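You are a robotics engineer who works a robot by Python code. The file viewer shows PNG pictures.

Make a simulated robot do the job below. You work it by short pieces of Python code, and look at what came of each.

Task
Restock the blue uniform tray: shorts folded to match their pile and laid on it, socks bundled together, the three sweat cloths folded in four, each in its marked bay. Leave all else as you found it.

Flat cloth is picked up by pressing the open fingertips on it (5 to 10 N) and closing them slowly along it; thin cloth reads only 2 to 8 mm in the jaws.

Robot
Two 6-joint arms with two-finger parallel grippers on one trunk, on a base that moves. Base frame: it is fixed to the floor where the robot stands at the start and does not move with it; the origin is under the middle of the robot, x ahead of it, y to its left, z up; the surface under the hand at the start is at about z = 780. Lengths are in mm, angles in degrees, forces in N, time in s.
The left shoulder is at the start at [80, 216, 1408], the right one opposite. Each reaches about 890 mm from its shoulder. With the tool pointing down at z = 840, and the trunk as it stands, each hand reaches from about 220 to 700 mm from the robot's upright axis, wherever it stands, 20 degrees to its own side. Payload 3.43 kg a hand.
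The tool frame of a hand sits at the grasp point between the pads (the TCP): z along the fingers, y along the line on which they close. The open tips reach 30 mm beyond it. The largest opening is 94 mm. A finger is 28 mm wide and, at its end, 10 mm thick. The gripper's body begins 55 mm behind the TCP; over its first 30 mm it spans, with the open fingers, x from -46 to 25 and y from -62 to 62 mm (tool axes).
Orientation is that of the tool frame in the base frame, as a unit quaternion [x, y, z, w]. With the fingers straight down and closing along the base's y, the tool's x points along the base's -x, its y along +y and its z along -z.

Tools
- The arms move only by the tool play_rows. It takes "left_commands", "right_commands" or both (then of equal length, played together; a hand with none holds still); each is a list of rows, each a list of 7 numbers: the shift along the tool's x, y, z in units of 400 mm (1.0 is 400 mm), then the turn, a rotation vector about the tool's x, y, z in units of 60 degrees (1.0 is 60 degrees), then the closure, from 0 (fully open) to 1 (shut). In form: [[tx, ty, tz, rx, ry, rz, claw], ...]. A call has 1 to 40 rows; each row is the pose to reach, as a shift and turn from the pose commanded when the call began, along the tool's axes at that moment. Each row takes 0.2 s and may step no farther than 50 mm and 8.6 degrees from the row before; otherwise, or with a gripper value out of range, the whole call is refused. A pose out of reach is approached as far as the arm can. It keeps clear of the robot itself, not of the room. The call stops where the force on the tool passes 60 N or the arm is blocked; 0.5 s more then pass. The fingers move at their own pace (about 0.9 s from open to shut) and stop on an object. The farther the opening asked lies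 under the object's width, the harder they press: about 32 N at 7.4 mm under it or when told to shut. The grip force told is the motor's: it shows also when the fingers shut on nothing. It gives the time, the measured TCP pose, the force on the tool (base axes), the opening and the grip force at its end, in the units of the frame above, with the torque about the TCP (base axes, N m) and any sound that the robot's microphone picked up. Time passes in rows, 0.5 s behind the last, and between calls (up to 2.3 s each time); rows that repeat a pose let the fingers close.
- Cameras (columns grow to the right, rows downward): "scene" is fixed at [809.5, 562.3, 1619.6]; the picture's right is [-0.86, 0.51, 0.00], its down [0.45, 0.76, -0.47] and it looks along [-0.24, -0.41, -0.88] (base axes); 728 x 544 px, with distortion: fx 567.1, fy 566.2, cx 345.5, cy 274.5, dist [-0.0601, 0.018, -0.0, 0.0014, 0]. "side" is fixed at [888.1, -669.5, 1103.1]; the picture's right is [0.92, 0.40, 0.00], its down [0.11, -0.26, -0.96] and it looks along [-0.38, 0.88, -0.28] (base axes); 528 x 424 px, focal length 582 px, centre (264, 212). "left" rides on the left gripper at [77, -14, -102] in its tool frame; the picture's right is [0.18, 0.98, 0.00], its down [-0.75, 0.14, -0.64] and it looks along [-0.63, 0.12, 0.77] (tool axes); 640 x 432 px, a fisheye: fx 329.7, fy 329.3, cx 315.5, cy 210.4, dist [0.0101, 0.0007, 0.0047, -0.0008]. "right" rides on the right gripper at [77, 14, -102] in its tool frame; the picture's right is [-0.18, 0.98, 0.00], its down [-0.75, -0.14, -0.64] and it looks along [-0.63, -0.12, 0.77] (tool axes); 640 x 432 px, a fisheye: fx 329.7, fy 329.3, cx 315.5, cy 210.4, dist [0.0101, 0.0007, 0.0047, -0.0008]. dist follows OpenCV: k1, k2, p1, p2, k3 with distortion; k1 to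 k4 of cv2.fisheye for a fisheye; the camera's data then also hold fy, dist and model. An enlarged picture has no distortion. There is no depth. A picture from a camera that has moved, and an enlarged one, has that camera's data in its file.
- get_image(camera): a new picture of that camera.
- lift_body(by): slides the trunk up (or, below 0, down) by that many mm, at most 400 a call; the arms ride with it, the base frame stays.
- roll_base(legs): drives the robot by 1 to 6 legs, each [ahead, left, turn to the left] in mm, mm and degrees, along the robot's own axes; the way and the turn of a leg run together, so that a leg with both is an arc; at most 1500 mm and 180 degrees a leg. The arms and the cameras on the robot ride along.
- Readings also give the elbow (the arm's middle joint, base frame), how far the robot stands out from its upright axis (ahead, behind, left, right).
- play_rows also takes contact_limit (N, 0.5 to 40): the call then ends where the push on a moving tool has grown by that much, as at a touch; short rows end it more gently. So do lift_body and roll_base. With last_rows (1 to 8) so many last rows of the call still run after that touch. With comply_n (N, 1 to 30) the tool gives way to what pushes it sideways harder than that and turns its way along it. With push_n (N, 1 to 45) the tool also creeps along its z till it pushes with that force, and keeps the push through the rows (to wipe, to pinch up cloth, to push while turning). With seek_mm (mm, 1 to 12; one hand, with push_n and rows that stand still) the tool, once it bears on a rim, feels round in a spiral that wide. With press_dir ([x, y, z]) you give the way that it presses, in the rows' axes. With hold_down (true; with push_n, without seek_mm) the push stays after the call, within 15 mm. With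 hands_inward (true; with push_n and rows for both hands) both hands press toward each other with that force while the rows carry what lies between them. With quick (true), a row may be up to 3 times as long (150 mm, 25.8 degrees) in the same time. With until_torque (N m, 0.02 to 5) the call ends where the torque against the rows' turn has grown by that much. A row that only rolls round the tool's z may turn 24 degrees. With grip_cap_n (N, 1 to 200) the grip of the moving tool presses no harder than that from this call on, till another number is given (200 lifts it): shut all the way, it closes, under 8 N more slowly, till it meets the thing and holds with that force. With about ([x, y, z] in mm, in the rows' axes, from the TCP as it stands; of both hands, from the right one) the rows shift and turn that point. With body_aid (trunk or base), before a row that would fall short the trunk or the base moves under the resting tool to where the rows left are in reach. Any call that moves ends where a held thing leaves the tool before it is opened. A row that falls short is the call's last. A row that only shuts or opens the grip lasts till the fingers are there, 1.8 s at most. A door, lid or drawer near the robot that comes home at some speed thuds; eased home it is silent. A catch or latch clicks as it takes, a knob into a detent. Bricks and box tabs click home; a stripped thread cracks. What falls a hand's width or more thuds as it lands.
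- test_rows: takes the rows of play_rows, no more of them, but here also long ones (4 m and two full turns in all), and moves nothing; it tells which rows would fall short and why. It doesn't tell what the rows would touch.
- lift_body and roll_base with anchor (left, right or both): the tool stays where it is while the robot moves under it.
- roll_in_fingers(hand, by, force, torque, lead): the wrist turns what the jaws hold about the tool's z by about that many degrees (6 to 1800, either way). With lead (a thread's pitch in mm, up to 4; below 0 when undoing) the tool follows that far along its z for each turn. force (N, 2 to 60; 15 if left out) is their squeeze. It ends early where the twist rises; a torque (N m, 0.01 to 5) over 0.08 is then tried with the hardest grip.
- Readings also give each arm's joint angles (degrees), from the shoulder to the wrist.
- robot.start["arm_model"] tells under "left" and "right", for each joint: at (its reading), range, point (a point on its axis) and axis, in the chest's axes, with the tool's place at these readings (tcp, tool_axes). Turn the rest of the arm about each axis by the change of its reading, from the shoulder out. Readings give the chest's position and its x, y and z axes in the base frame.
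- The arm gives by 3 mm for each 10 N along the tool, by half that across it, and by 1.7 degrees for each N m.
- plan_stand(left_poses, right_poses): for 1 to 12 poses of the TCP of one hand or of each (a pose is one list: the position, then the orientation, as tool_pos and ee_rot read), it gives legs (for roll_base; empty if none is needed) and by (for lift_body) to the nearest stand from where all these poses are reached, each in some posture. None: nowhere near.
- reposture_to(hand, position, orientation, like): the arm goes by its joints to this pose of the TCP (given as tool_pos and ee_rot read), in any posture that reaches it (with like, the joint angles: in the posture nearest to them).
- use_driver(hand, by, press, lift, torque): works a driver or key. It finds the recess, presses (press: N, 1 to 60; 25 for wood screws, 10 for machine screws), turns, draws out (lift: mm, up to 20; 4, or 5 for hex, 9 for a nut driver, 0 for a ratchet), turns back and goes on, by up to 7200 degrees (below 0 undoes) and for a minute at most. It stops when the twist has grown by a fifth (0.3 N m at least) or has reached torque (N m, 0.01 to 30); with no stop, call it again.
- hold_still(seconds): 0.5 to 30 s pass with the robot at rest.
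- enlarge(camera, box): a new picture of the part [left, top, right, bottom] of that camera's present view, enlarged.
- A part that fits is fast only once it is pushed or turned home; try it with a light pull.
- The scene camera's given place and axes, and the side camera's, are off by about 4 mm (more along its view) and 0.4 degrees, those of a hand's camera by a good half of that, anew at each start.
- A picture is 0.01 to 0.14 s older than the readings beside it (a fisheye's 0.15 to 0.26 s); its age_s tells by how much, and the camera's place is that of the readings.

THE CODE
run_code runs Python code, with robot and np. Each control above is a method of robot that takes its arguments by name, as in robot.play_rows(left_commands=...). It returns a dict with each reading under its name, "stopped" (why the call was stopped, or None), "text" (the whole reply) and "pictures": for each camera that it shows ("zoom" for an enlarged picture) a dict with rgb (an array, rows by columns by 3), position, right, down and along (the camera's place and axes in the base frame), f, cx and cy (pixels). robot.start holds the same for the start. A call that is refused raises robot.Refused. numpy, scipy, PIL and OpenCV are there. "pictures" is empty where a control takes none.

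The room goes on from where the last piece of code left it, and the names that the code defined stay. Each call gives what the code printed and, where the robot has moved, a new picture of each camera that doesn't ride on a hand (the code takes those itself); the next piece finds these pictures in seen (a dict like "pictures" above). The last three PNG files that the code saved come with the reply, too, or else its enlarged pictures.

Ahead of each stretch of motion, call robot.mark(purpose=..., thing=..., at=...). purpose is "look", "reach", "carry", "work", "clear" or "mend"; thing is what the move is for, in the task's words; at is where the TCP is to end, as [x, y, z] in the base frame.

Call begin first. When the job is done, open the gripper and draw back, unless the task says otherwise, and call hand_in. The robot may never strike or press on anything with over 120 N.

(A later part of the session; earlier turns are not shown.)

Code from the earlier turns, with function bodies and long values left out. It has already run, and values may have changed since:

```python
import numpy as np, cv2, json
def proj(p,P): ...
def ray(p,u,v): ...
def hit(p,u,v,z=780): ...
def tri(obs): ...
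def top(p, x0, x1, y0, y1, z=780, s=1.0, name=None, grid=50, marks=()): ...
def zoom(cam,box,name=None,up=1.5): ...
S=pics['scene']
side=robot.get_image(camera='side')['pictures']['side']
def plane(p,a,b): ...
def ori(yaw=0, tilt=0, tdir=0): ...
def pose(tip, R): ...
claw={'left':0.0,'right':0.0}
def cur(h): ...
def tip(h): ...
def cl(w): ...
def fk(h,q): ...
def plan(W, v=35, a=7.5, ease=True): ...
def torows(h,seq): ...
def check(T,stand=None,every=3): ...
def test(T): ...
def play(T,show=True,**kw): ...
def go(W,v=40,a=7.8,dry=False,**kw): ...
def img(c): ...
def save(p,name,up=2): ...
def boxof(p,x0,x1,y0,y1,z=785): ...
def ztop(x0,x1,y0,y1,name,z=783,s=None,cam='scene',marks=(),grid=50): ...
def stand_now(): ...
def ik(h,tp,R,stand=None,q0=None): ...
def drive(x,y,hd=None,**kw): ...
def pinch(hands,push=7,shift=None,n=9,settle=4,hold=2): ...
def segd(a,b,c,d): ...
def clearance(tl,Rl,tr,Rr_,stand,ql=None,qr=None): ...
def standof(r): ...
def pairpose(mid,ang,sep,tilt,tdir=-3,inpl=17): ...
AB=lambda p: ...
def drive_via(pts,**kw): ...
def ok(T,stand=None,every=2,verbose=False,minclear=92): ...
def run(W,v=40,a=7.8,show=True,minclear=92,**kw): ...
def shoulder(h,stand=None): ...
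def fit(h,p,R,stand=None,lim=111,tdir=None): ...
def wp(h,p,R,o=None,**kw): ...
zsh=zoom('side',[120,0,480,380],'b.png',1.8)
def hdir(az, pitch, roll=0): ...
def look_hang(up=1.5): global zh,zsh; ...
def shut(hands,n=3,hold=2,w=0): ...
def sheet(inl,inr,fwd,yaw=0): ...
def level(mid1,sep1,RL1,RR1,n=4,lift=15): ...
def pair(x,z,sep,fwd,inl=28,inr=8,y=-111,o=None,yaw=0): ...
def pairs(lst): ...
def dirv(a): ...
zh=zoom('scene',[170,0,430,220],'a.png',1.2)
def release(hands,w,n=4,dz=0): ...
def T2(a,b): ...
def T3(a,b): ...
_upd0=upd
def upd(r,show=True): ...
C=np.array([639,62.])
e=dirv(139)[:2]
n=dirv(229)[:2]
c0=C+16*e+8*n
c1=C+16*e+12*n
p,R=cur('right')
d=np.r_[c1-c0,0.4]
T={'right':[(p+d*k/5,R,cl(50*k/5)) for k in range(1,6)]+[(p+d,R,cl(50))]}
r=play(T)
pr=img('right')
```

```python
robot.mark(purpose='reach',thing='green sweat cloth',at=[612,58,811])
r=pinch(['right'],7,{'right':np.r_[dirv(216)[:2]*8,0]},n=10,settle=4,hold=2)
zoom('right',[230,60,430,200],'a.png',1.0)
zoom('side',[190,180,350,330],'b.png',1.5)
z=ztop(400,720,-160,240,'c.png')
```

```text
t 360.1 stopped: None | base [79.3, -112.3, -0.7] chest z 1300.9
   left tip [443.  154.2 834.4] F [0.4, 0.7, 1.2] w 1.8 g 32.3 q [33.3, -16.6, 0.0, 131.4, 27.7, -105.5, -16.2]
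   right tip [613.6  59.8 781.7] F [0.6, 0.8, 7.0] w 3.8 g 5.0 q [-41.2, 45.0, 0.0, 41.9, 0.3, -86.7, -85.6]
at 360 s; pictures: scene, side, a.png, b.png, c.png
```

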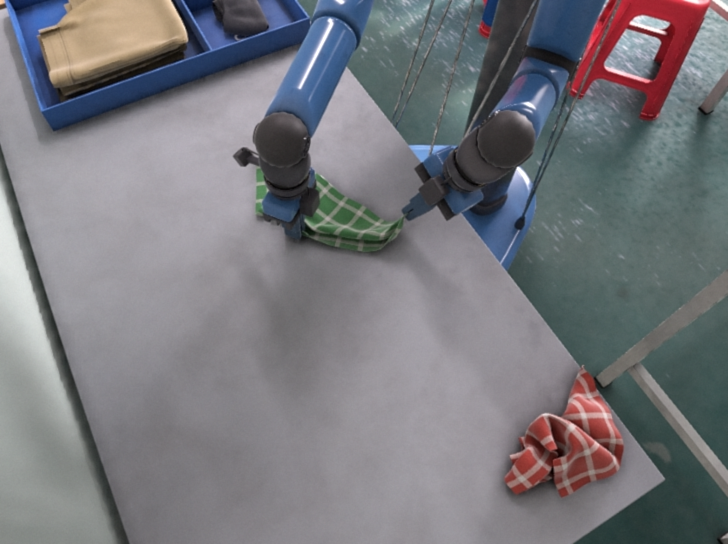

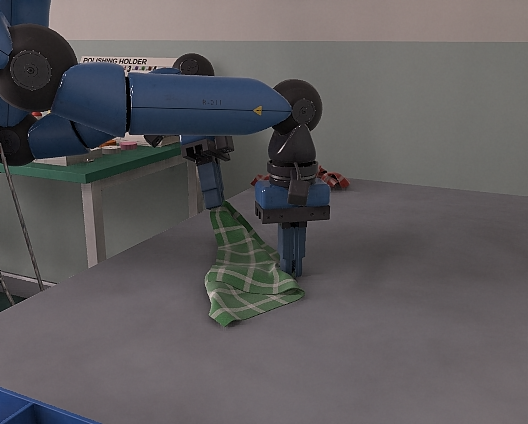

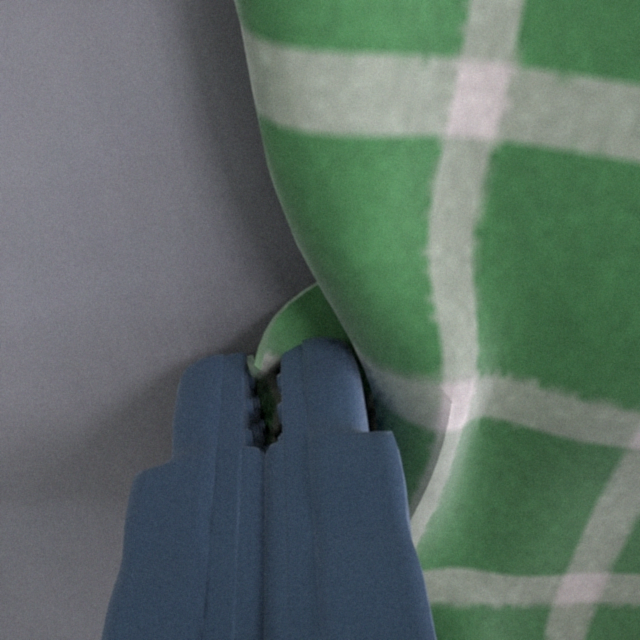

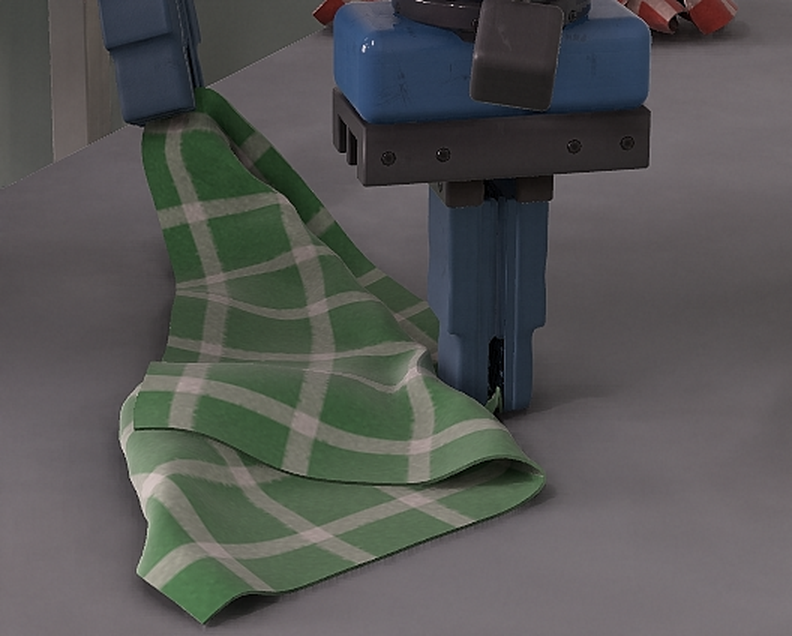

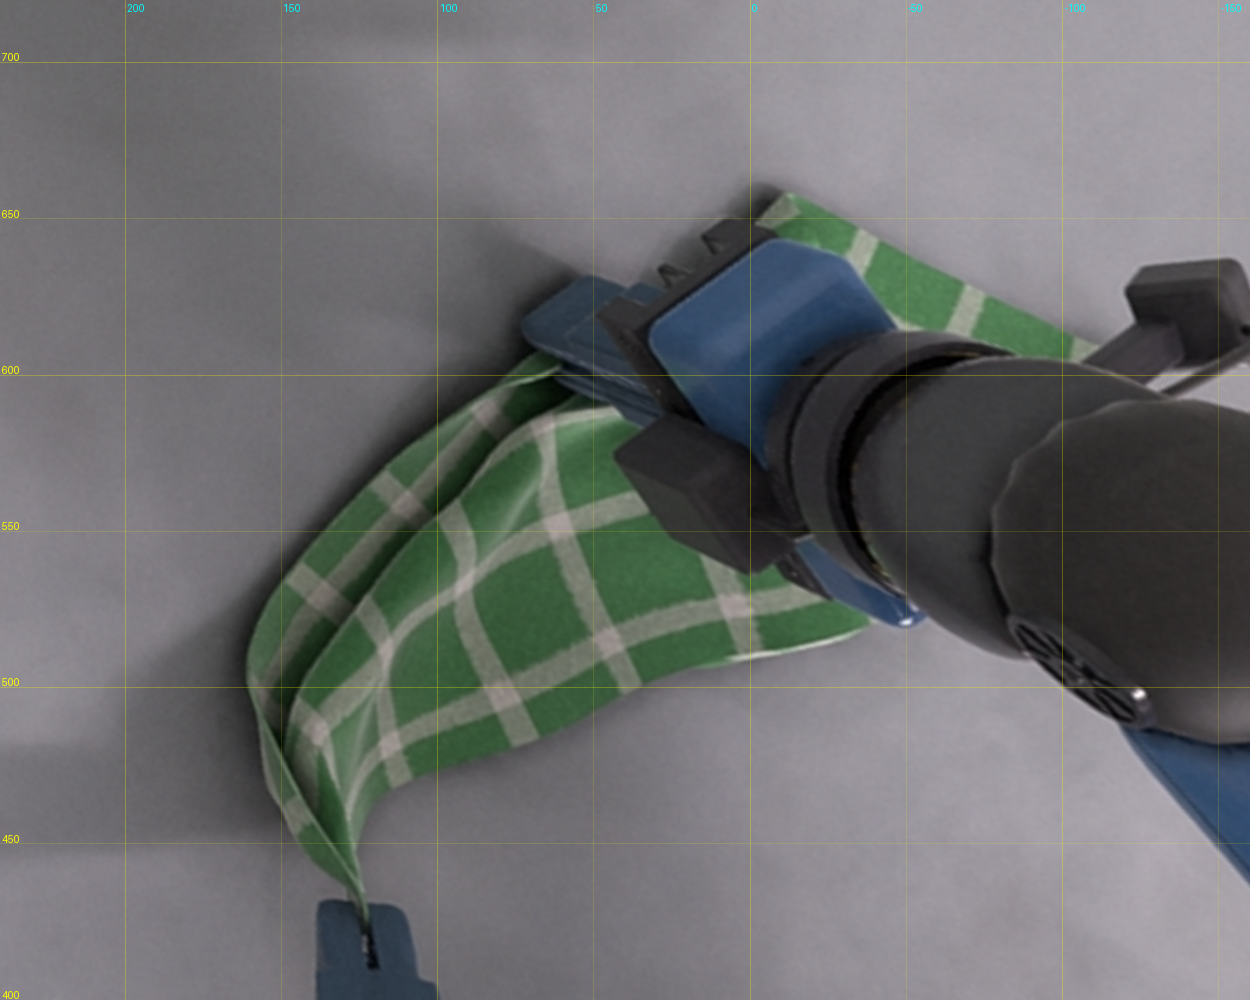

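```python
print(r['text'][:900])
r=robot.hold_still(seconds=0.5); upd(r)
```

```text
time_s: 360.1
left_tool_pos: [432.8, 163.6, 861.0]
left_ee_rot: [-0.057, 0.969, -0.172, 0.165]
left_ft_force: [0.4, 0.7, 1.2]
left_mean force: [0.36, 0.76, 1.18]
left_torque: [-0.07, 0.26, -0.06]
left_width: 1.8
left_grip_force: 32.3
left_joint angles: [33.3, -16.6, 0.0, 131.4, 27.7, -105.5, -16.2]
left_elbow: [108.0, 64.0, 943.0]
right_tool_pos: [613.7, 59.6, 811.7]
right_ee_rot: [0.892, -0.452, -0.002, -0.002]
right_ft_force: [0.6, 0.8, 7.0]
right_mean force: [0.64, 0.82, 6.9]
right_torque: [0.01, 0.3, 0.16]
right_width: 3.8
right_grip_force: 5.0
right_joint angles: [-41.2, 45.0, 0.0, 41.9, 0.3, -86.7, -85.6]
right_elbow: [375.0, -147.0, 1071.0]
right joints allow a turn about the tool's z of: [250.0, -80.0]
trunk travel left (down, up): [-632.0, 208.0]
robot x, y, heading: [79.3, -112.3, -0.7]
stands out: [580.0, 380.0, 400.0, 370.0]
chest position: [82.4, -113.8, 1300.9]
chest axes: 
t 360.6 stopped: None | base [79.3, -112.3, -0.7] chest z 1300.9
   left tip [443.  154.1 834.4] F [0.3, 0.8, 1.2] w 1.8 g 32.5 q [33.3, -16.6, 0.0, 131.4, 27.7, -105.5, -16.2]
   right tip [613.6  59.8 781.7] F [0.7, 0.8, 6.9] w 3.8 g 5.4 q [-41.2, 45.0, 0.0, 41.9, 0.3, -86.7, -85.6]
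at 361 s; pictures: scene, side
```

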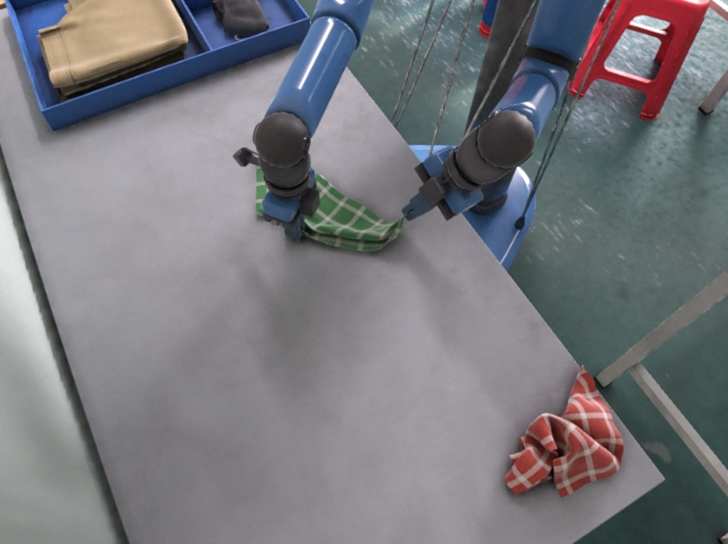

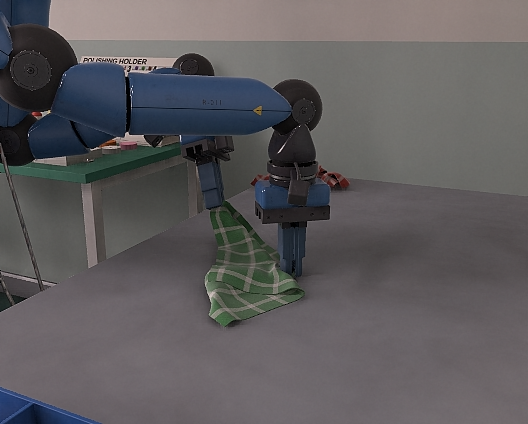

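```python
r=robot.play_rows(right_commands=[[0,0,0,0,0,0,1.0]]*2); upd(r)
zoom('right',[230,60,430,200],'a.png',1.0);
```

```text
t 361.1 stopped: None | base [79.3, -112.3, -0.7] chest z 1300.9
   left tip [443.  154.2 834.4] F [0.3, 0.6, 1.2] w 1.8 g 32.0 q [33.3, -16.6, 0.0, 131.4, 27.7, -105.5, -16.2]
   right tip [613.6  59.8 781.7] F [0.8, 0.7, 7.0] w 3.8 g 5.4 q [-41.2, 45.0, 0.0, 41.9, 0.3, -86.7, -85.6]
at 361 s; pictures: scene, side, a.png
```

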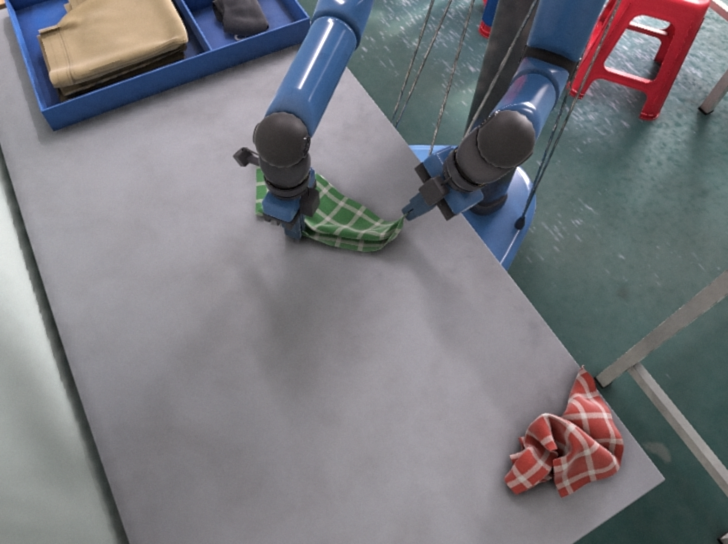

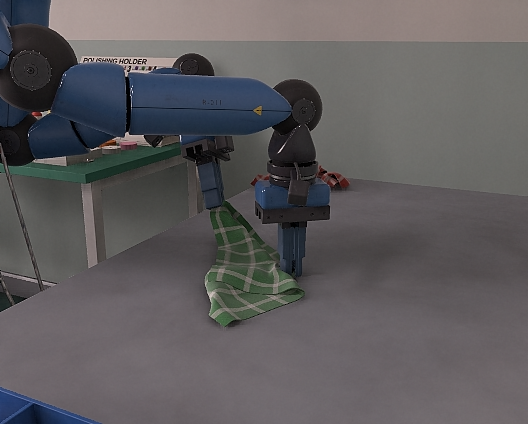

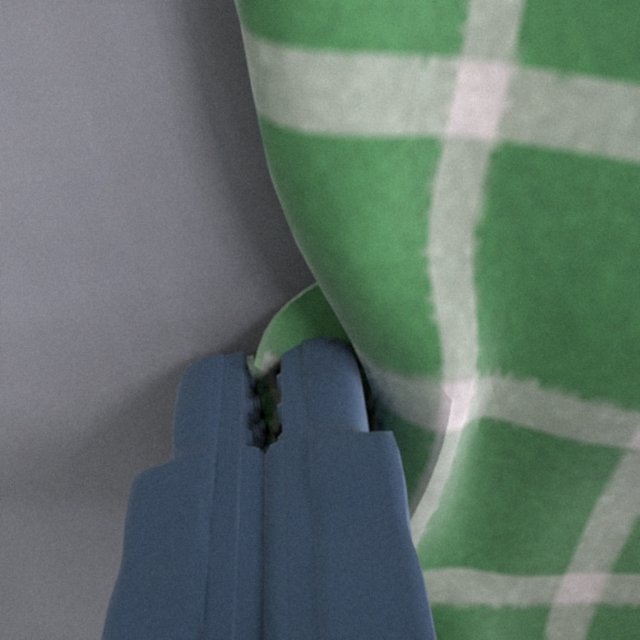

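```python
r=robot.play_rows(right_commands=[[0,0,0,0,0,0,cl(7)]]+[[0,0,0,0,0,0,1.0]]*3); upd(r)
zoom('right',[230,60,430,200],'a.png',1.0);
```

```text
t 363.8 stopped: None | base [79.3, -112.3, -0.7] chest z 1300.9
   left tip [443.4 154.2 834.2] F [0.0, 1.2, 0.9] w 1.8 g 32.0 q [33.3, -16.6, 0.0, 131.4, 27.7, -105.5, -16.2]
   right tip [614.   60.1 782. ] F [-0.2, 0.0, 1.4] w 2.0 g 30.9 q [-41.2, 45.3, 0.0, 41.4, 0.3, -86.8, -85.6]
at 364 s; pictures: scene, side, a.png
```

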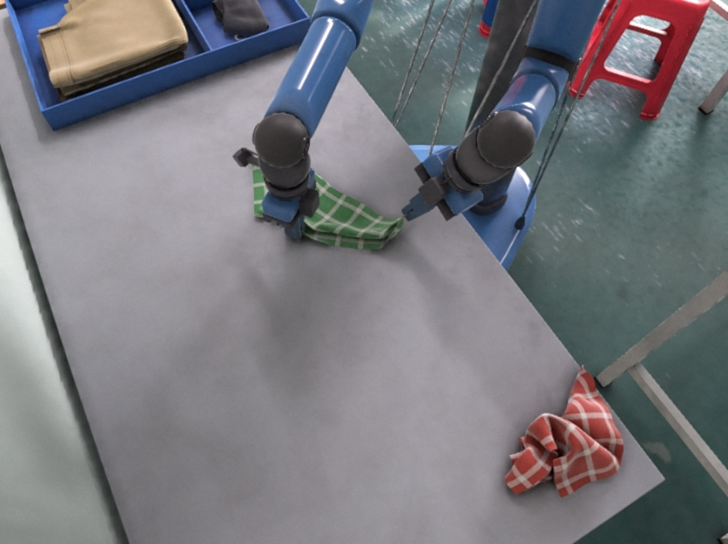

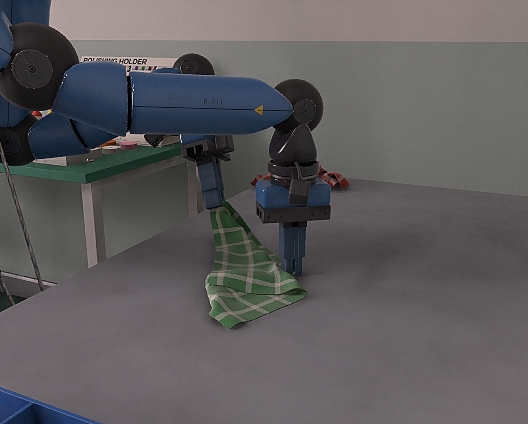

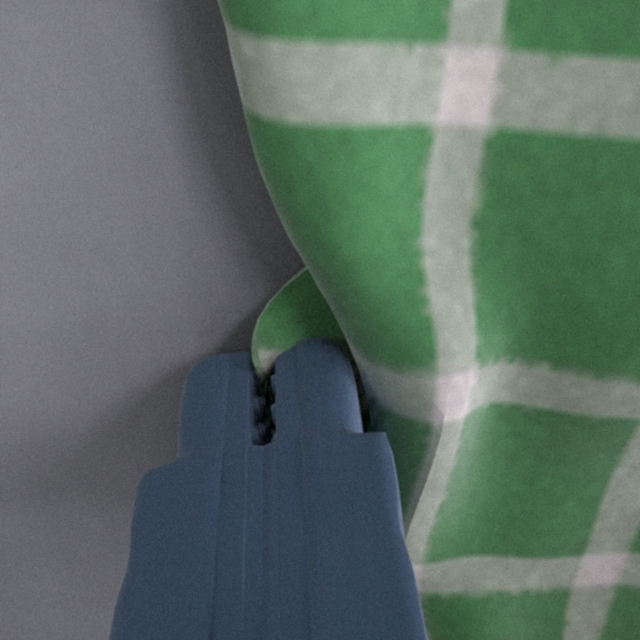

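```python
def pinch(hands,push=7,shift=None,n=9,settle=4,hold=2):
    T={}
    for h in hands:
        p,R=cur(h); c0=claw[h]; d=np.zeros(3) if shift is None or h not in shift else np.array(shift[h],float)
        c9=cl(8)
        T[h]=[(p,R,c0)]*settle+[(p+d*(i+1)/(n-1),R,c0+(c9-c0)*(i+1)/(n-1)) for i in range(n-1)]+[(p+d,R,1.0)]*(hold+1)
    return play(T,push_n=push)
robot.mark(purpose='work',thing='green sweat cloth',at=[614,60,1013])
r=robot.lift_body(by=201); upd(r)
```

```text
t 366.6 stopped: None | base [79.3, -112.3, -0.7] chest z 1502.1
   left tip [ 443.1  154.2 1034.6] F [-1.5, -0.4, -0.7] w 1.8 g 31.9 q [33.3, -16.7, 0.0, 131.3, 27.7, -105.3, -16.3]
   right tip [613.8  59.5 982.4] F [-1.6, -0.4, -0.3] w 2.0 g 31.1 q [-41.2, 45.2, 0.0, 41.5, 0.3, -86.7, -85.6]
at 367 s; pictures: scene, side
```

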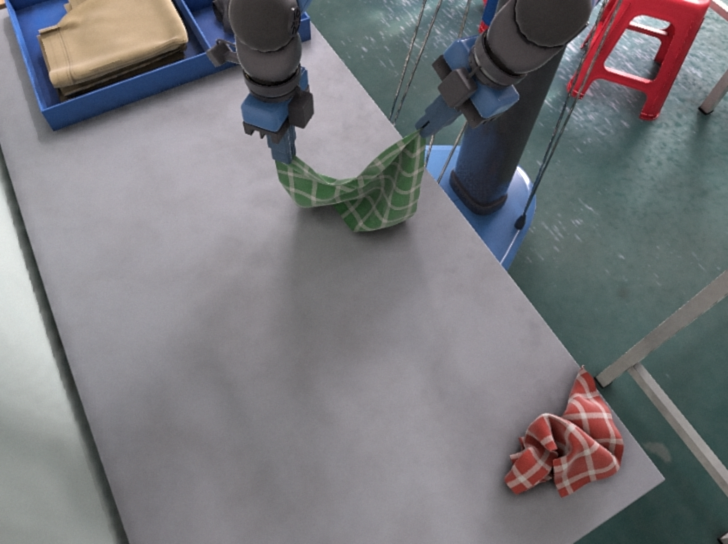

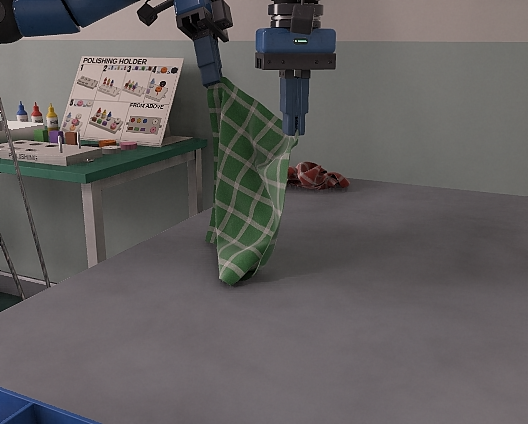

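```python
RL_,RR_=sheet(26,10,22)
W=level((500,-115,1058),234,RL_,RR_,n=4,lift=8)
T=plan(W,36,7.8); print(len(T['left']), ok(T,verbose=True))
print(robot.test_rows(left_commands=torows('left',T['left']),right_commands=torows('right',T['right']))['text'])
```

```text
0 [  32.4  -16.9    0.   131.7   27.9 -104.9  -19. ] [-40.5  41.3   0.   49.3   0.3 -89.7 -85.1] 236.0
2 [  28.8  -17.7    0.   133.3   28.4 -103.6  -29.8] [-37.8  30.1   0.   71.2   0.4 -96.9 -82.9] 238.0
4 [  24.5  -18.1    0.   134.4   28.5 -102.1  -40.2] [ -34.8   21.6    0.    86.9    0.6 -100.5  -80.9] 242.0
6 [  19.9  -18.     0.   134.8   28.6 -100.6  -50.6] [ -31.5   14.3    0.    99.4    0.9 -102.3  -79.2] 248.0
8 [ 15.1 -17.3   0.  134.4  28.3 -99.  -60.9] [ -27.6    7.3    0.   110.1    1.4 -102.6  -77.9] 257.0
10 [ 10.1 -16.1   0.  133.4  27.8 -97.5 -71.1] [ -23.     0.6    0.   119.3    2.3 -101.6  -77.1] 267.0
12 [  4.9 -14.2   0.  131.6  27.1 -96.1 -81.3] [-17.6  -6.2   0.  127.3   3.7 -99.6 -77. ] 280.0
14 [  1.6 -12.6   0.  130.   26.5 -95.2 -88.4] [-13.4 -10.7   0.  132.    5.1 -97.7 -77.4] 289.0
15 True
every row is in reach
at 367 s; pictures: scene, side
```

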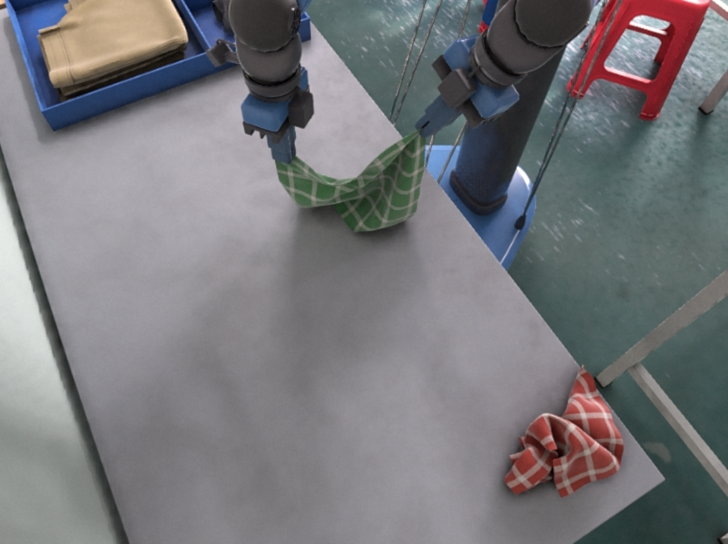

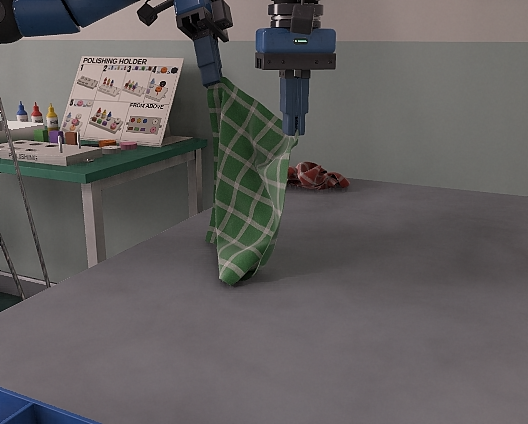

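```python
robot.mark(purpose='work',thing='green sweat cloth',at=[490,-232,1086])
r=play(T)
def look_sheet(up=1.5):
    global zh,zsh
    tl,tr=tip('left'),tip('right'); P=np.array([t+[dx,dy,dz] for t in (tl,tr) for dx in(-60,60) for dy in(-50,50) for dz in(40,-300)])
    out=[]
    for cam,base,name in(('scene',S,'a.png'),('side',side,'b.png')):
        u,v=proj(base,P); H,Wd=base['rgb'].shape[:2]
        out.append(zoom(cam,[int(max(0,u.min())),int(max(0,v.min())),int(min(Wd,u.max())),int(min(H,v.max()))],name,up))
    zh,zsh=out
look_sheet()
```

```text
t 370.2 stopped: None | base [79.3, -112.3, -0.7] chest z 1501.4
   left tip [ 500.3    1.6 1058.6] F [-0.4, 1.2, 0.6] w 1.8 g 32.0 q [1.6, -12.5, 0.0, 130.1, 26.7, -95.4, -88.3]
   right tip [ 499.6 -231.5 1058.3] F [-2.3, -1.2, -0.1] w 2.0 g 31.0 q [-13.3, -10.7, 0.0, 132.2, 5.4, -98.0, -77.6]
at 372 s; pictures: scene, side, a.png, b.png
```

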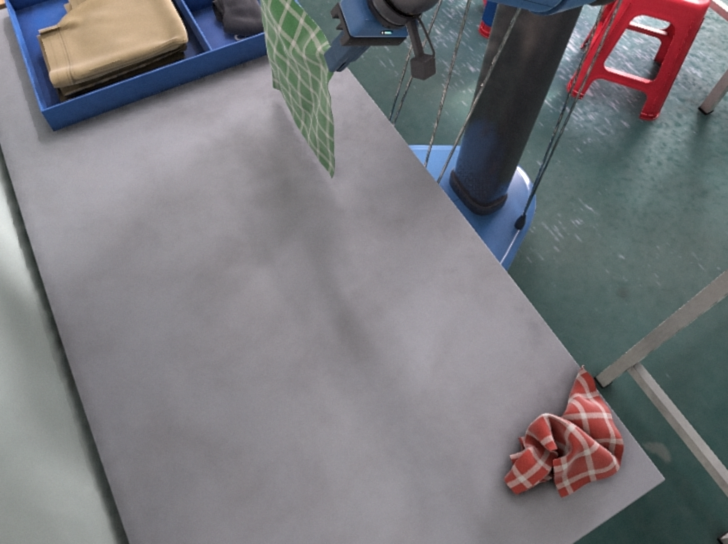

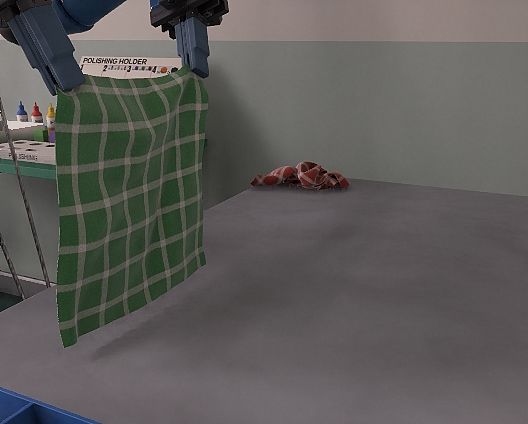

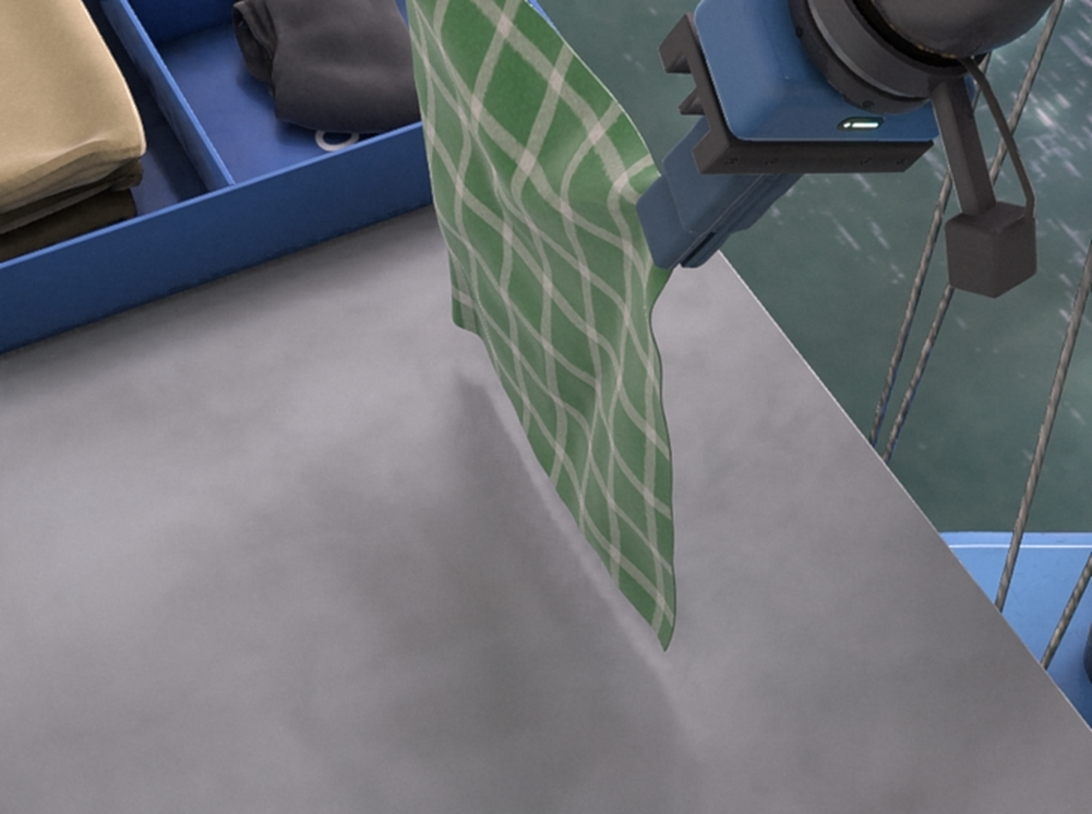

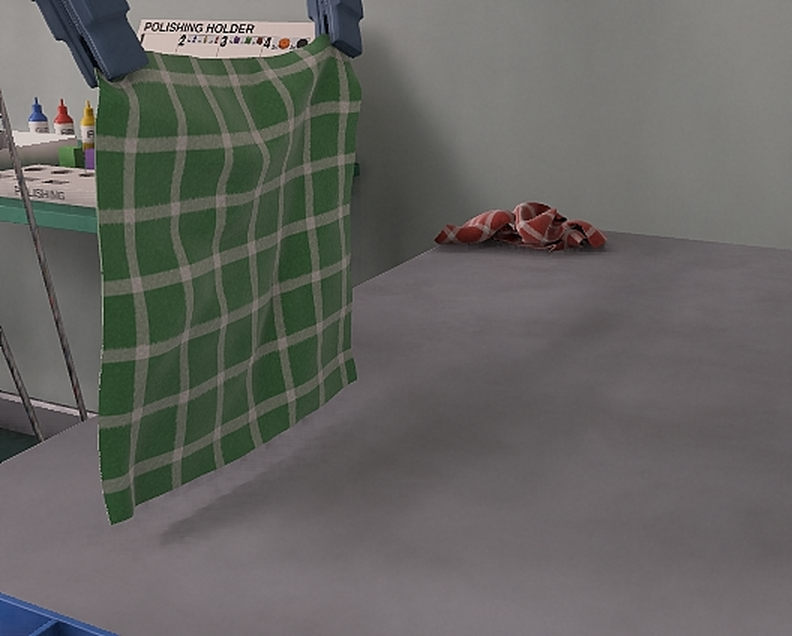

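```python
k=1.5
print(tri([(zh,666/k,651/k),(zsh,357/k,380/k)]))
print(tri([(zh,455/k,323/k),(zsh,110/k,524/k)]))
pl=img('left'); save(pl,'a.png',1.4); pr=img('right'); save(pr,'b.png',1.4)
```

```text
(array([507.9,   0.4, 802.7]), [0.4336577943485739, 0.43365779434856677])
(array([ 492. , -263.1,  802.2]), [4.048174222590465, 4.0481742225905135])
at 372 s; pictures: a.png, b.png
```

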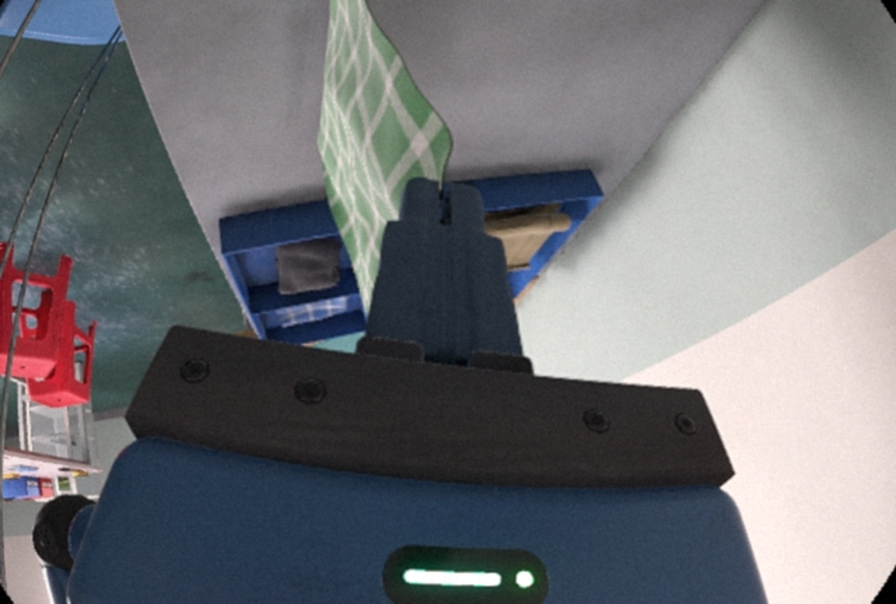

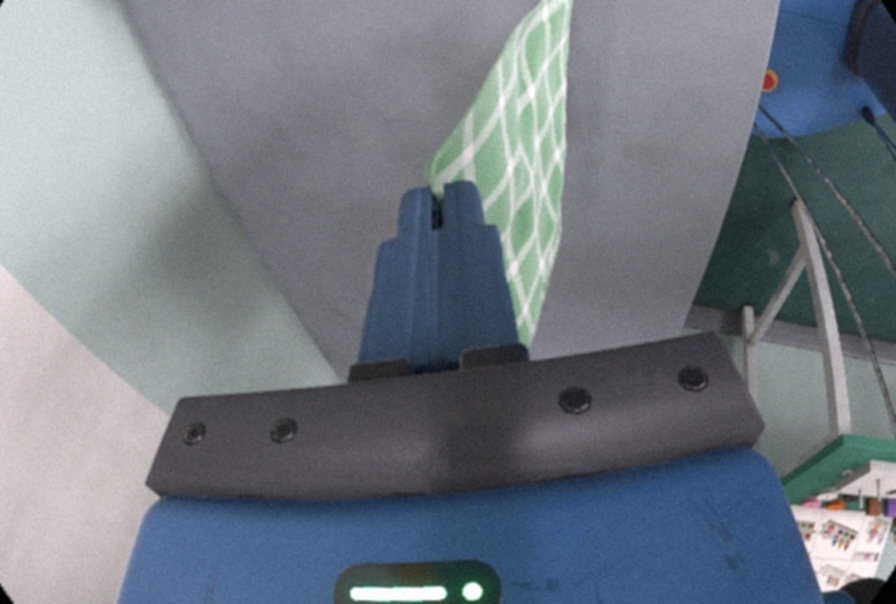

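```python
zt=1037
W=pairs([((512,zt-2,240,20,26,10),dict(y=-115)),((558,zt-24,242,16,26,10),dict(y=-115)),((612,zt-66,242,14,26,10),dict(y=-115)),((676,zt-132,242,12,26,10),dict(y=-115))])
T=plan(W,26,7.8); print(len(T['left']),ok(T))
t=robot.test_rows(left_commands=torows('left',T['left']),right_commands=torows('right',T['right']))['text']; print(t)
if 'every row' in t:
    robot.mark(purpose='work',thing='green sweat cloth',at=[670,-241,934])
    r=play(T)
    z=ztop(440,740,-310,80,'a.png'); zoom('side',[40,130,400,400],'b.png',1.5)
```

```text
11 True
every row is in reach
t 374.3 stopped: None | base [79.4, -112.3, -0.7] chest z 1501.4
   left tip [675.8   6.8 905. ] F [0.4, 0.6, 0.5] w 1.8 g 31.7 q [1.6, 18.9, 0.0, 67.2, 26.8, -76.2, -98.3]
   right tip [ 675.9 -236.9  905.4] F [-1.8, 1.6, -0.1] w 2.0 g 30.7 q [-7.1, 19.0, 0.0, 70.7, 8.6, -76.9, -85.3]
at 374 s; pictures: scene, side, a.png, b.png
```

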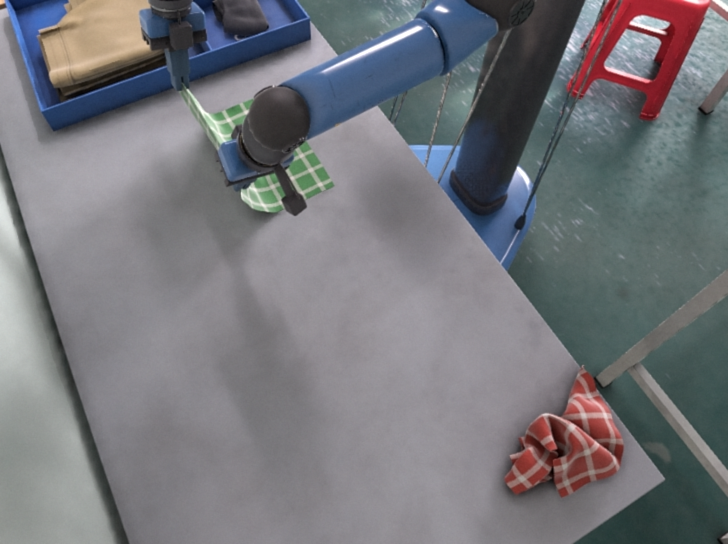

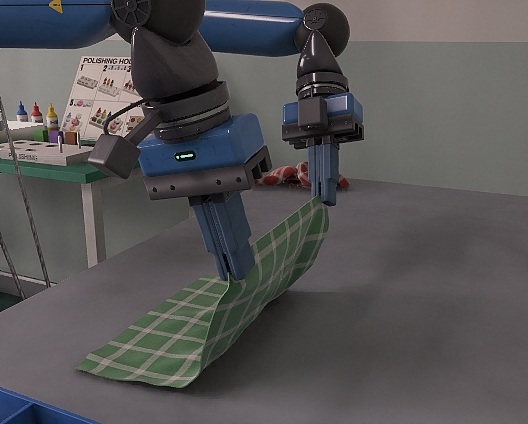

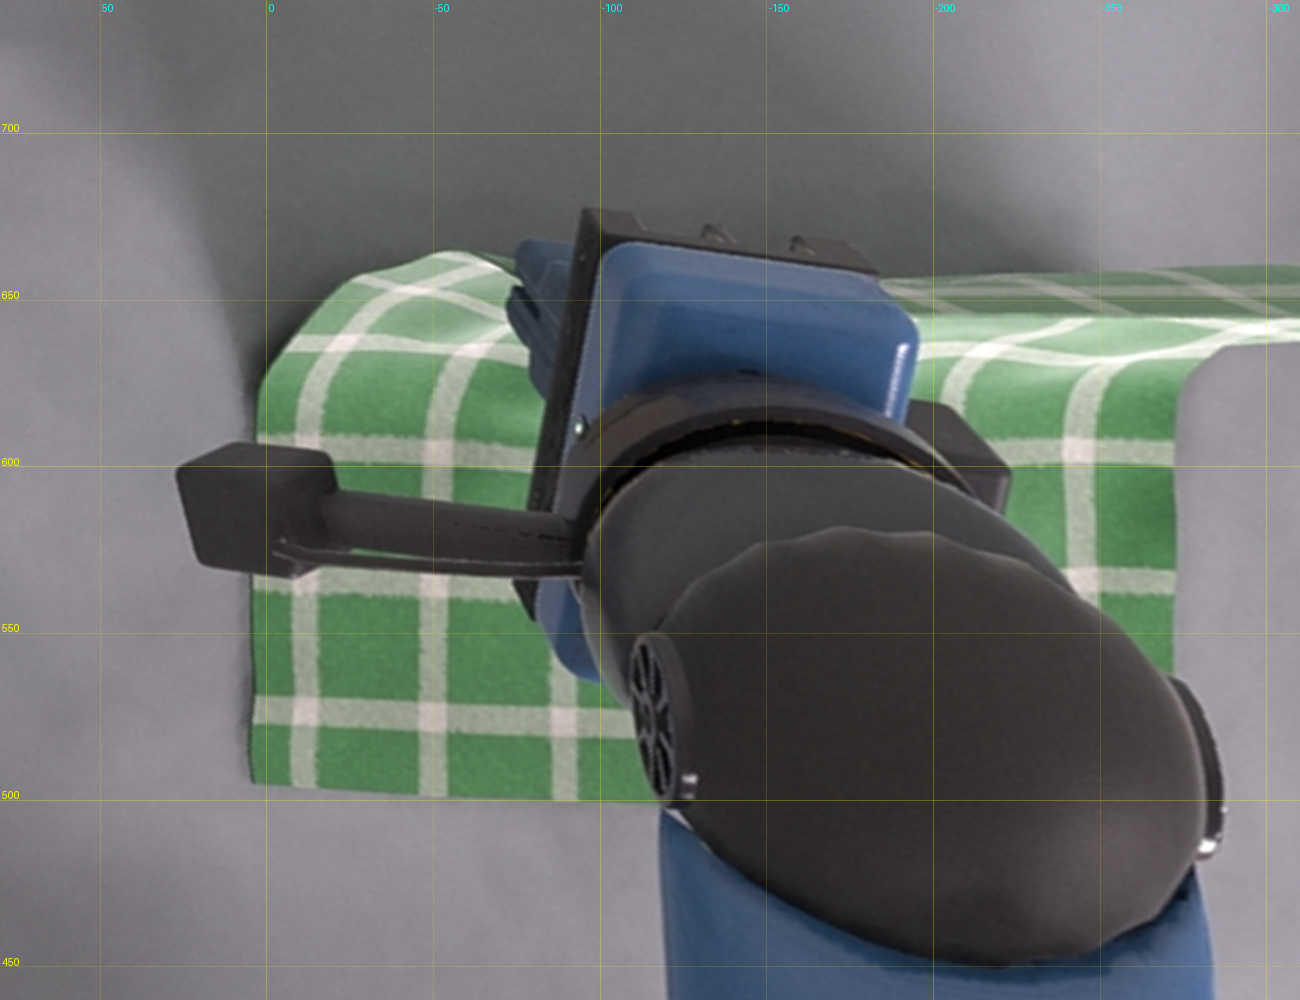

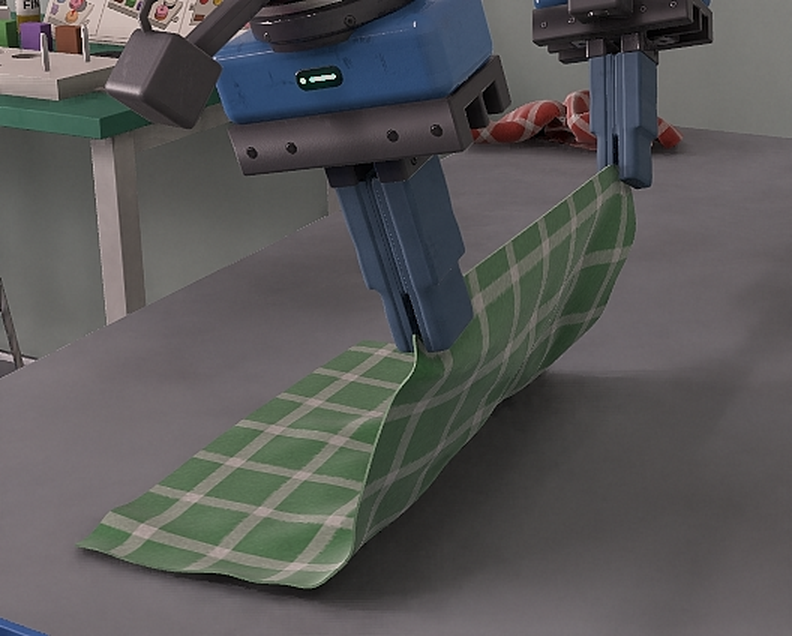

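```python
zs=zoom('side',[40,130,400,400],'b.png',1.5)
print('right free corner',hit(zs,76/1.5,545/1.5,783),'left free',hit(zs,360/1.5,341/1.5,783))
u,v=proj(S,np.array([tip('left'),tip('right')])); print(u,v)
z1=zoom('scene',[int(u[0])-45,int(v[0])-35,int(u[0])+55,int(v[0])+55],'a.png',1.5)
z2=zoom('scene',[int(u[1])-45,int(v[1])-35,int(u[1])+55,int(v[1])+55],'c.png',1.5)
z3=zoom('side',[190,170,350,330],'b.png',2)
```

```text
right free corner [ 500.1 -263.6  783. ] left free [500.3   5.3 783. ]
[239.9 181.3] [183.8  88.7]
at 374 s; pictures: a.png, c.png, b.png
```

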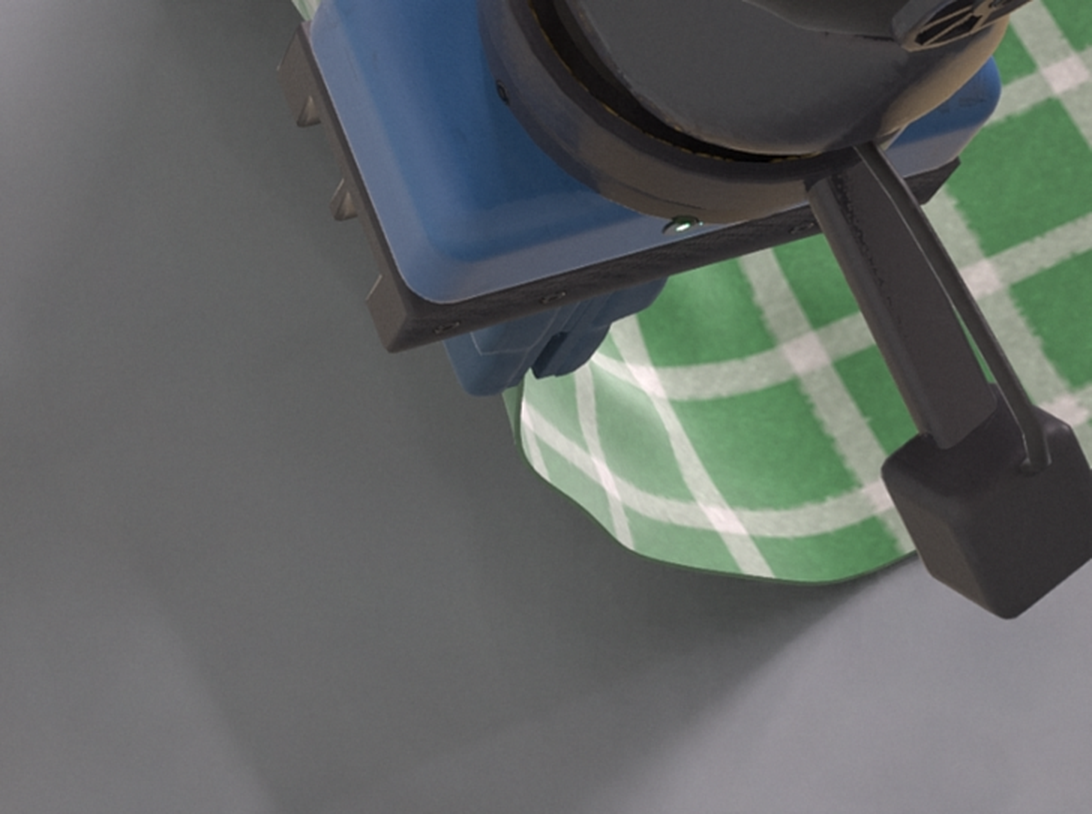

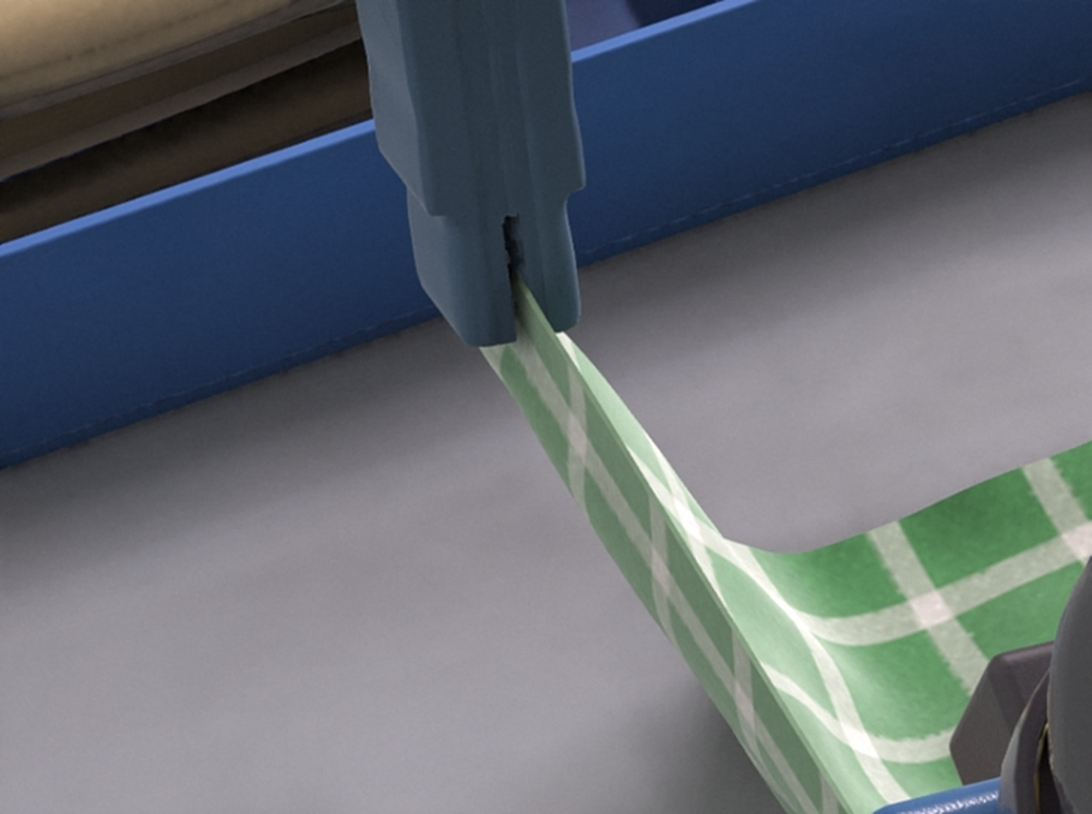

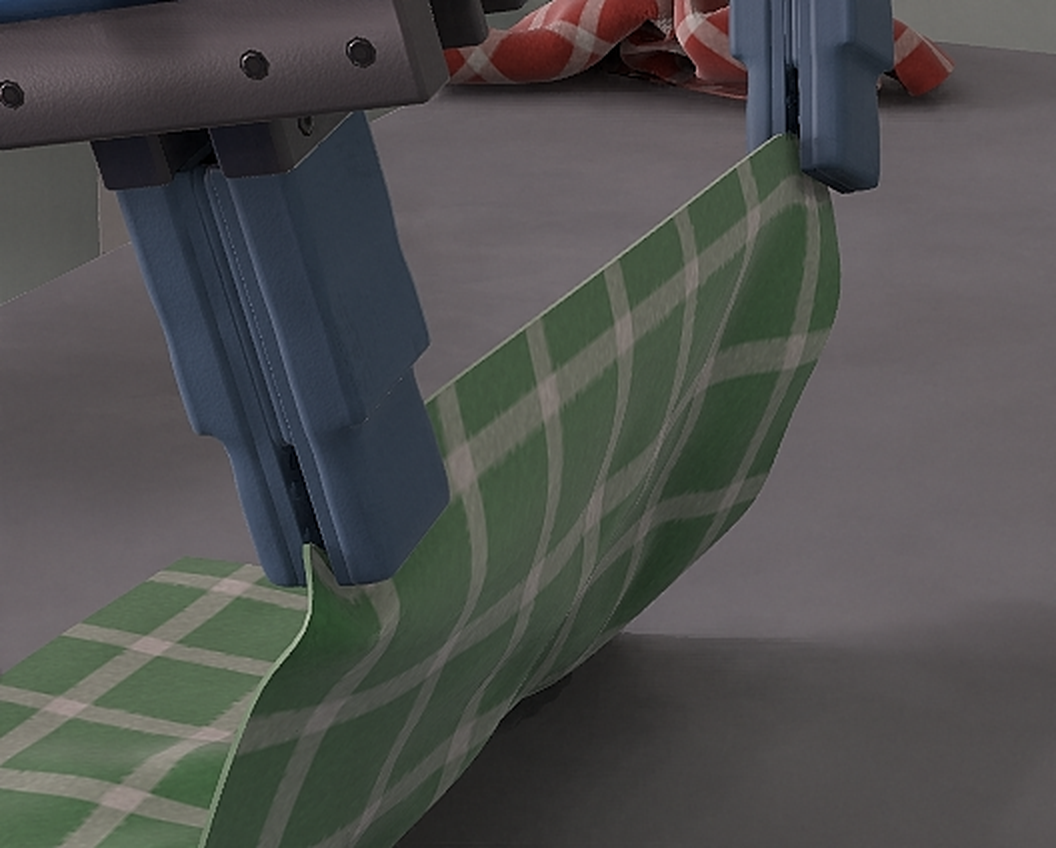

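```python
W=pairs([((632,899,242,18,26,10),dict(y=-118)),((583,860,242,26,24,10),dict(y=-121)),((544,819,242,30,22,10),dict(y=-122)),((517,802,242,32,20,10),dict(y=-122))])
T=plan(W,26,7.8); print(len(T['left']),ok(T))
t=robot.test_rows(left_commands=torows('left',T['left']),right_commands=torows('right',T['right']))['text']; print(t)
if 'every row' in t:
    robot.mark(purpose='work',thing='green sweat cloth',at=[501,-248,827])
    r=play(T)
    z=ztop(440,740,-310,80,'a.png'); zoom('side',[20,200,340,424],'b.png',1.8)
```

```text
10 True
every row is in reach
t 376.8 stopped: None | base [79.3, -112.3, -0.7] chest z 1501.4
   left tip [516.8  -2.  802.9] F [0.6, -0.5, 2.0] w 1.8 g 31.5 q [-4.9, -13.3, 0.0, 81.9, 28.1, -38.4, -107.6]
   right tip [ 516.4 -243.3  800.5] F [-2.8, -2.0, 1.0] w 2.0 g 30.7 q [-11.8, -13.4, 0.0, 83.5, 6.6, -37.3, -85.8]
at 377 s; pictures: scene, side, a.png, b.png
```

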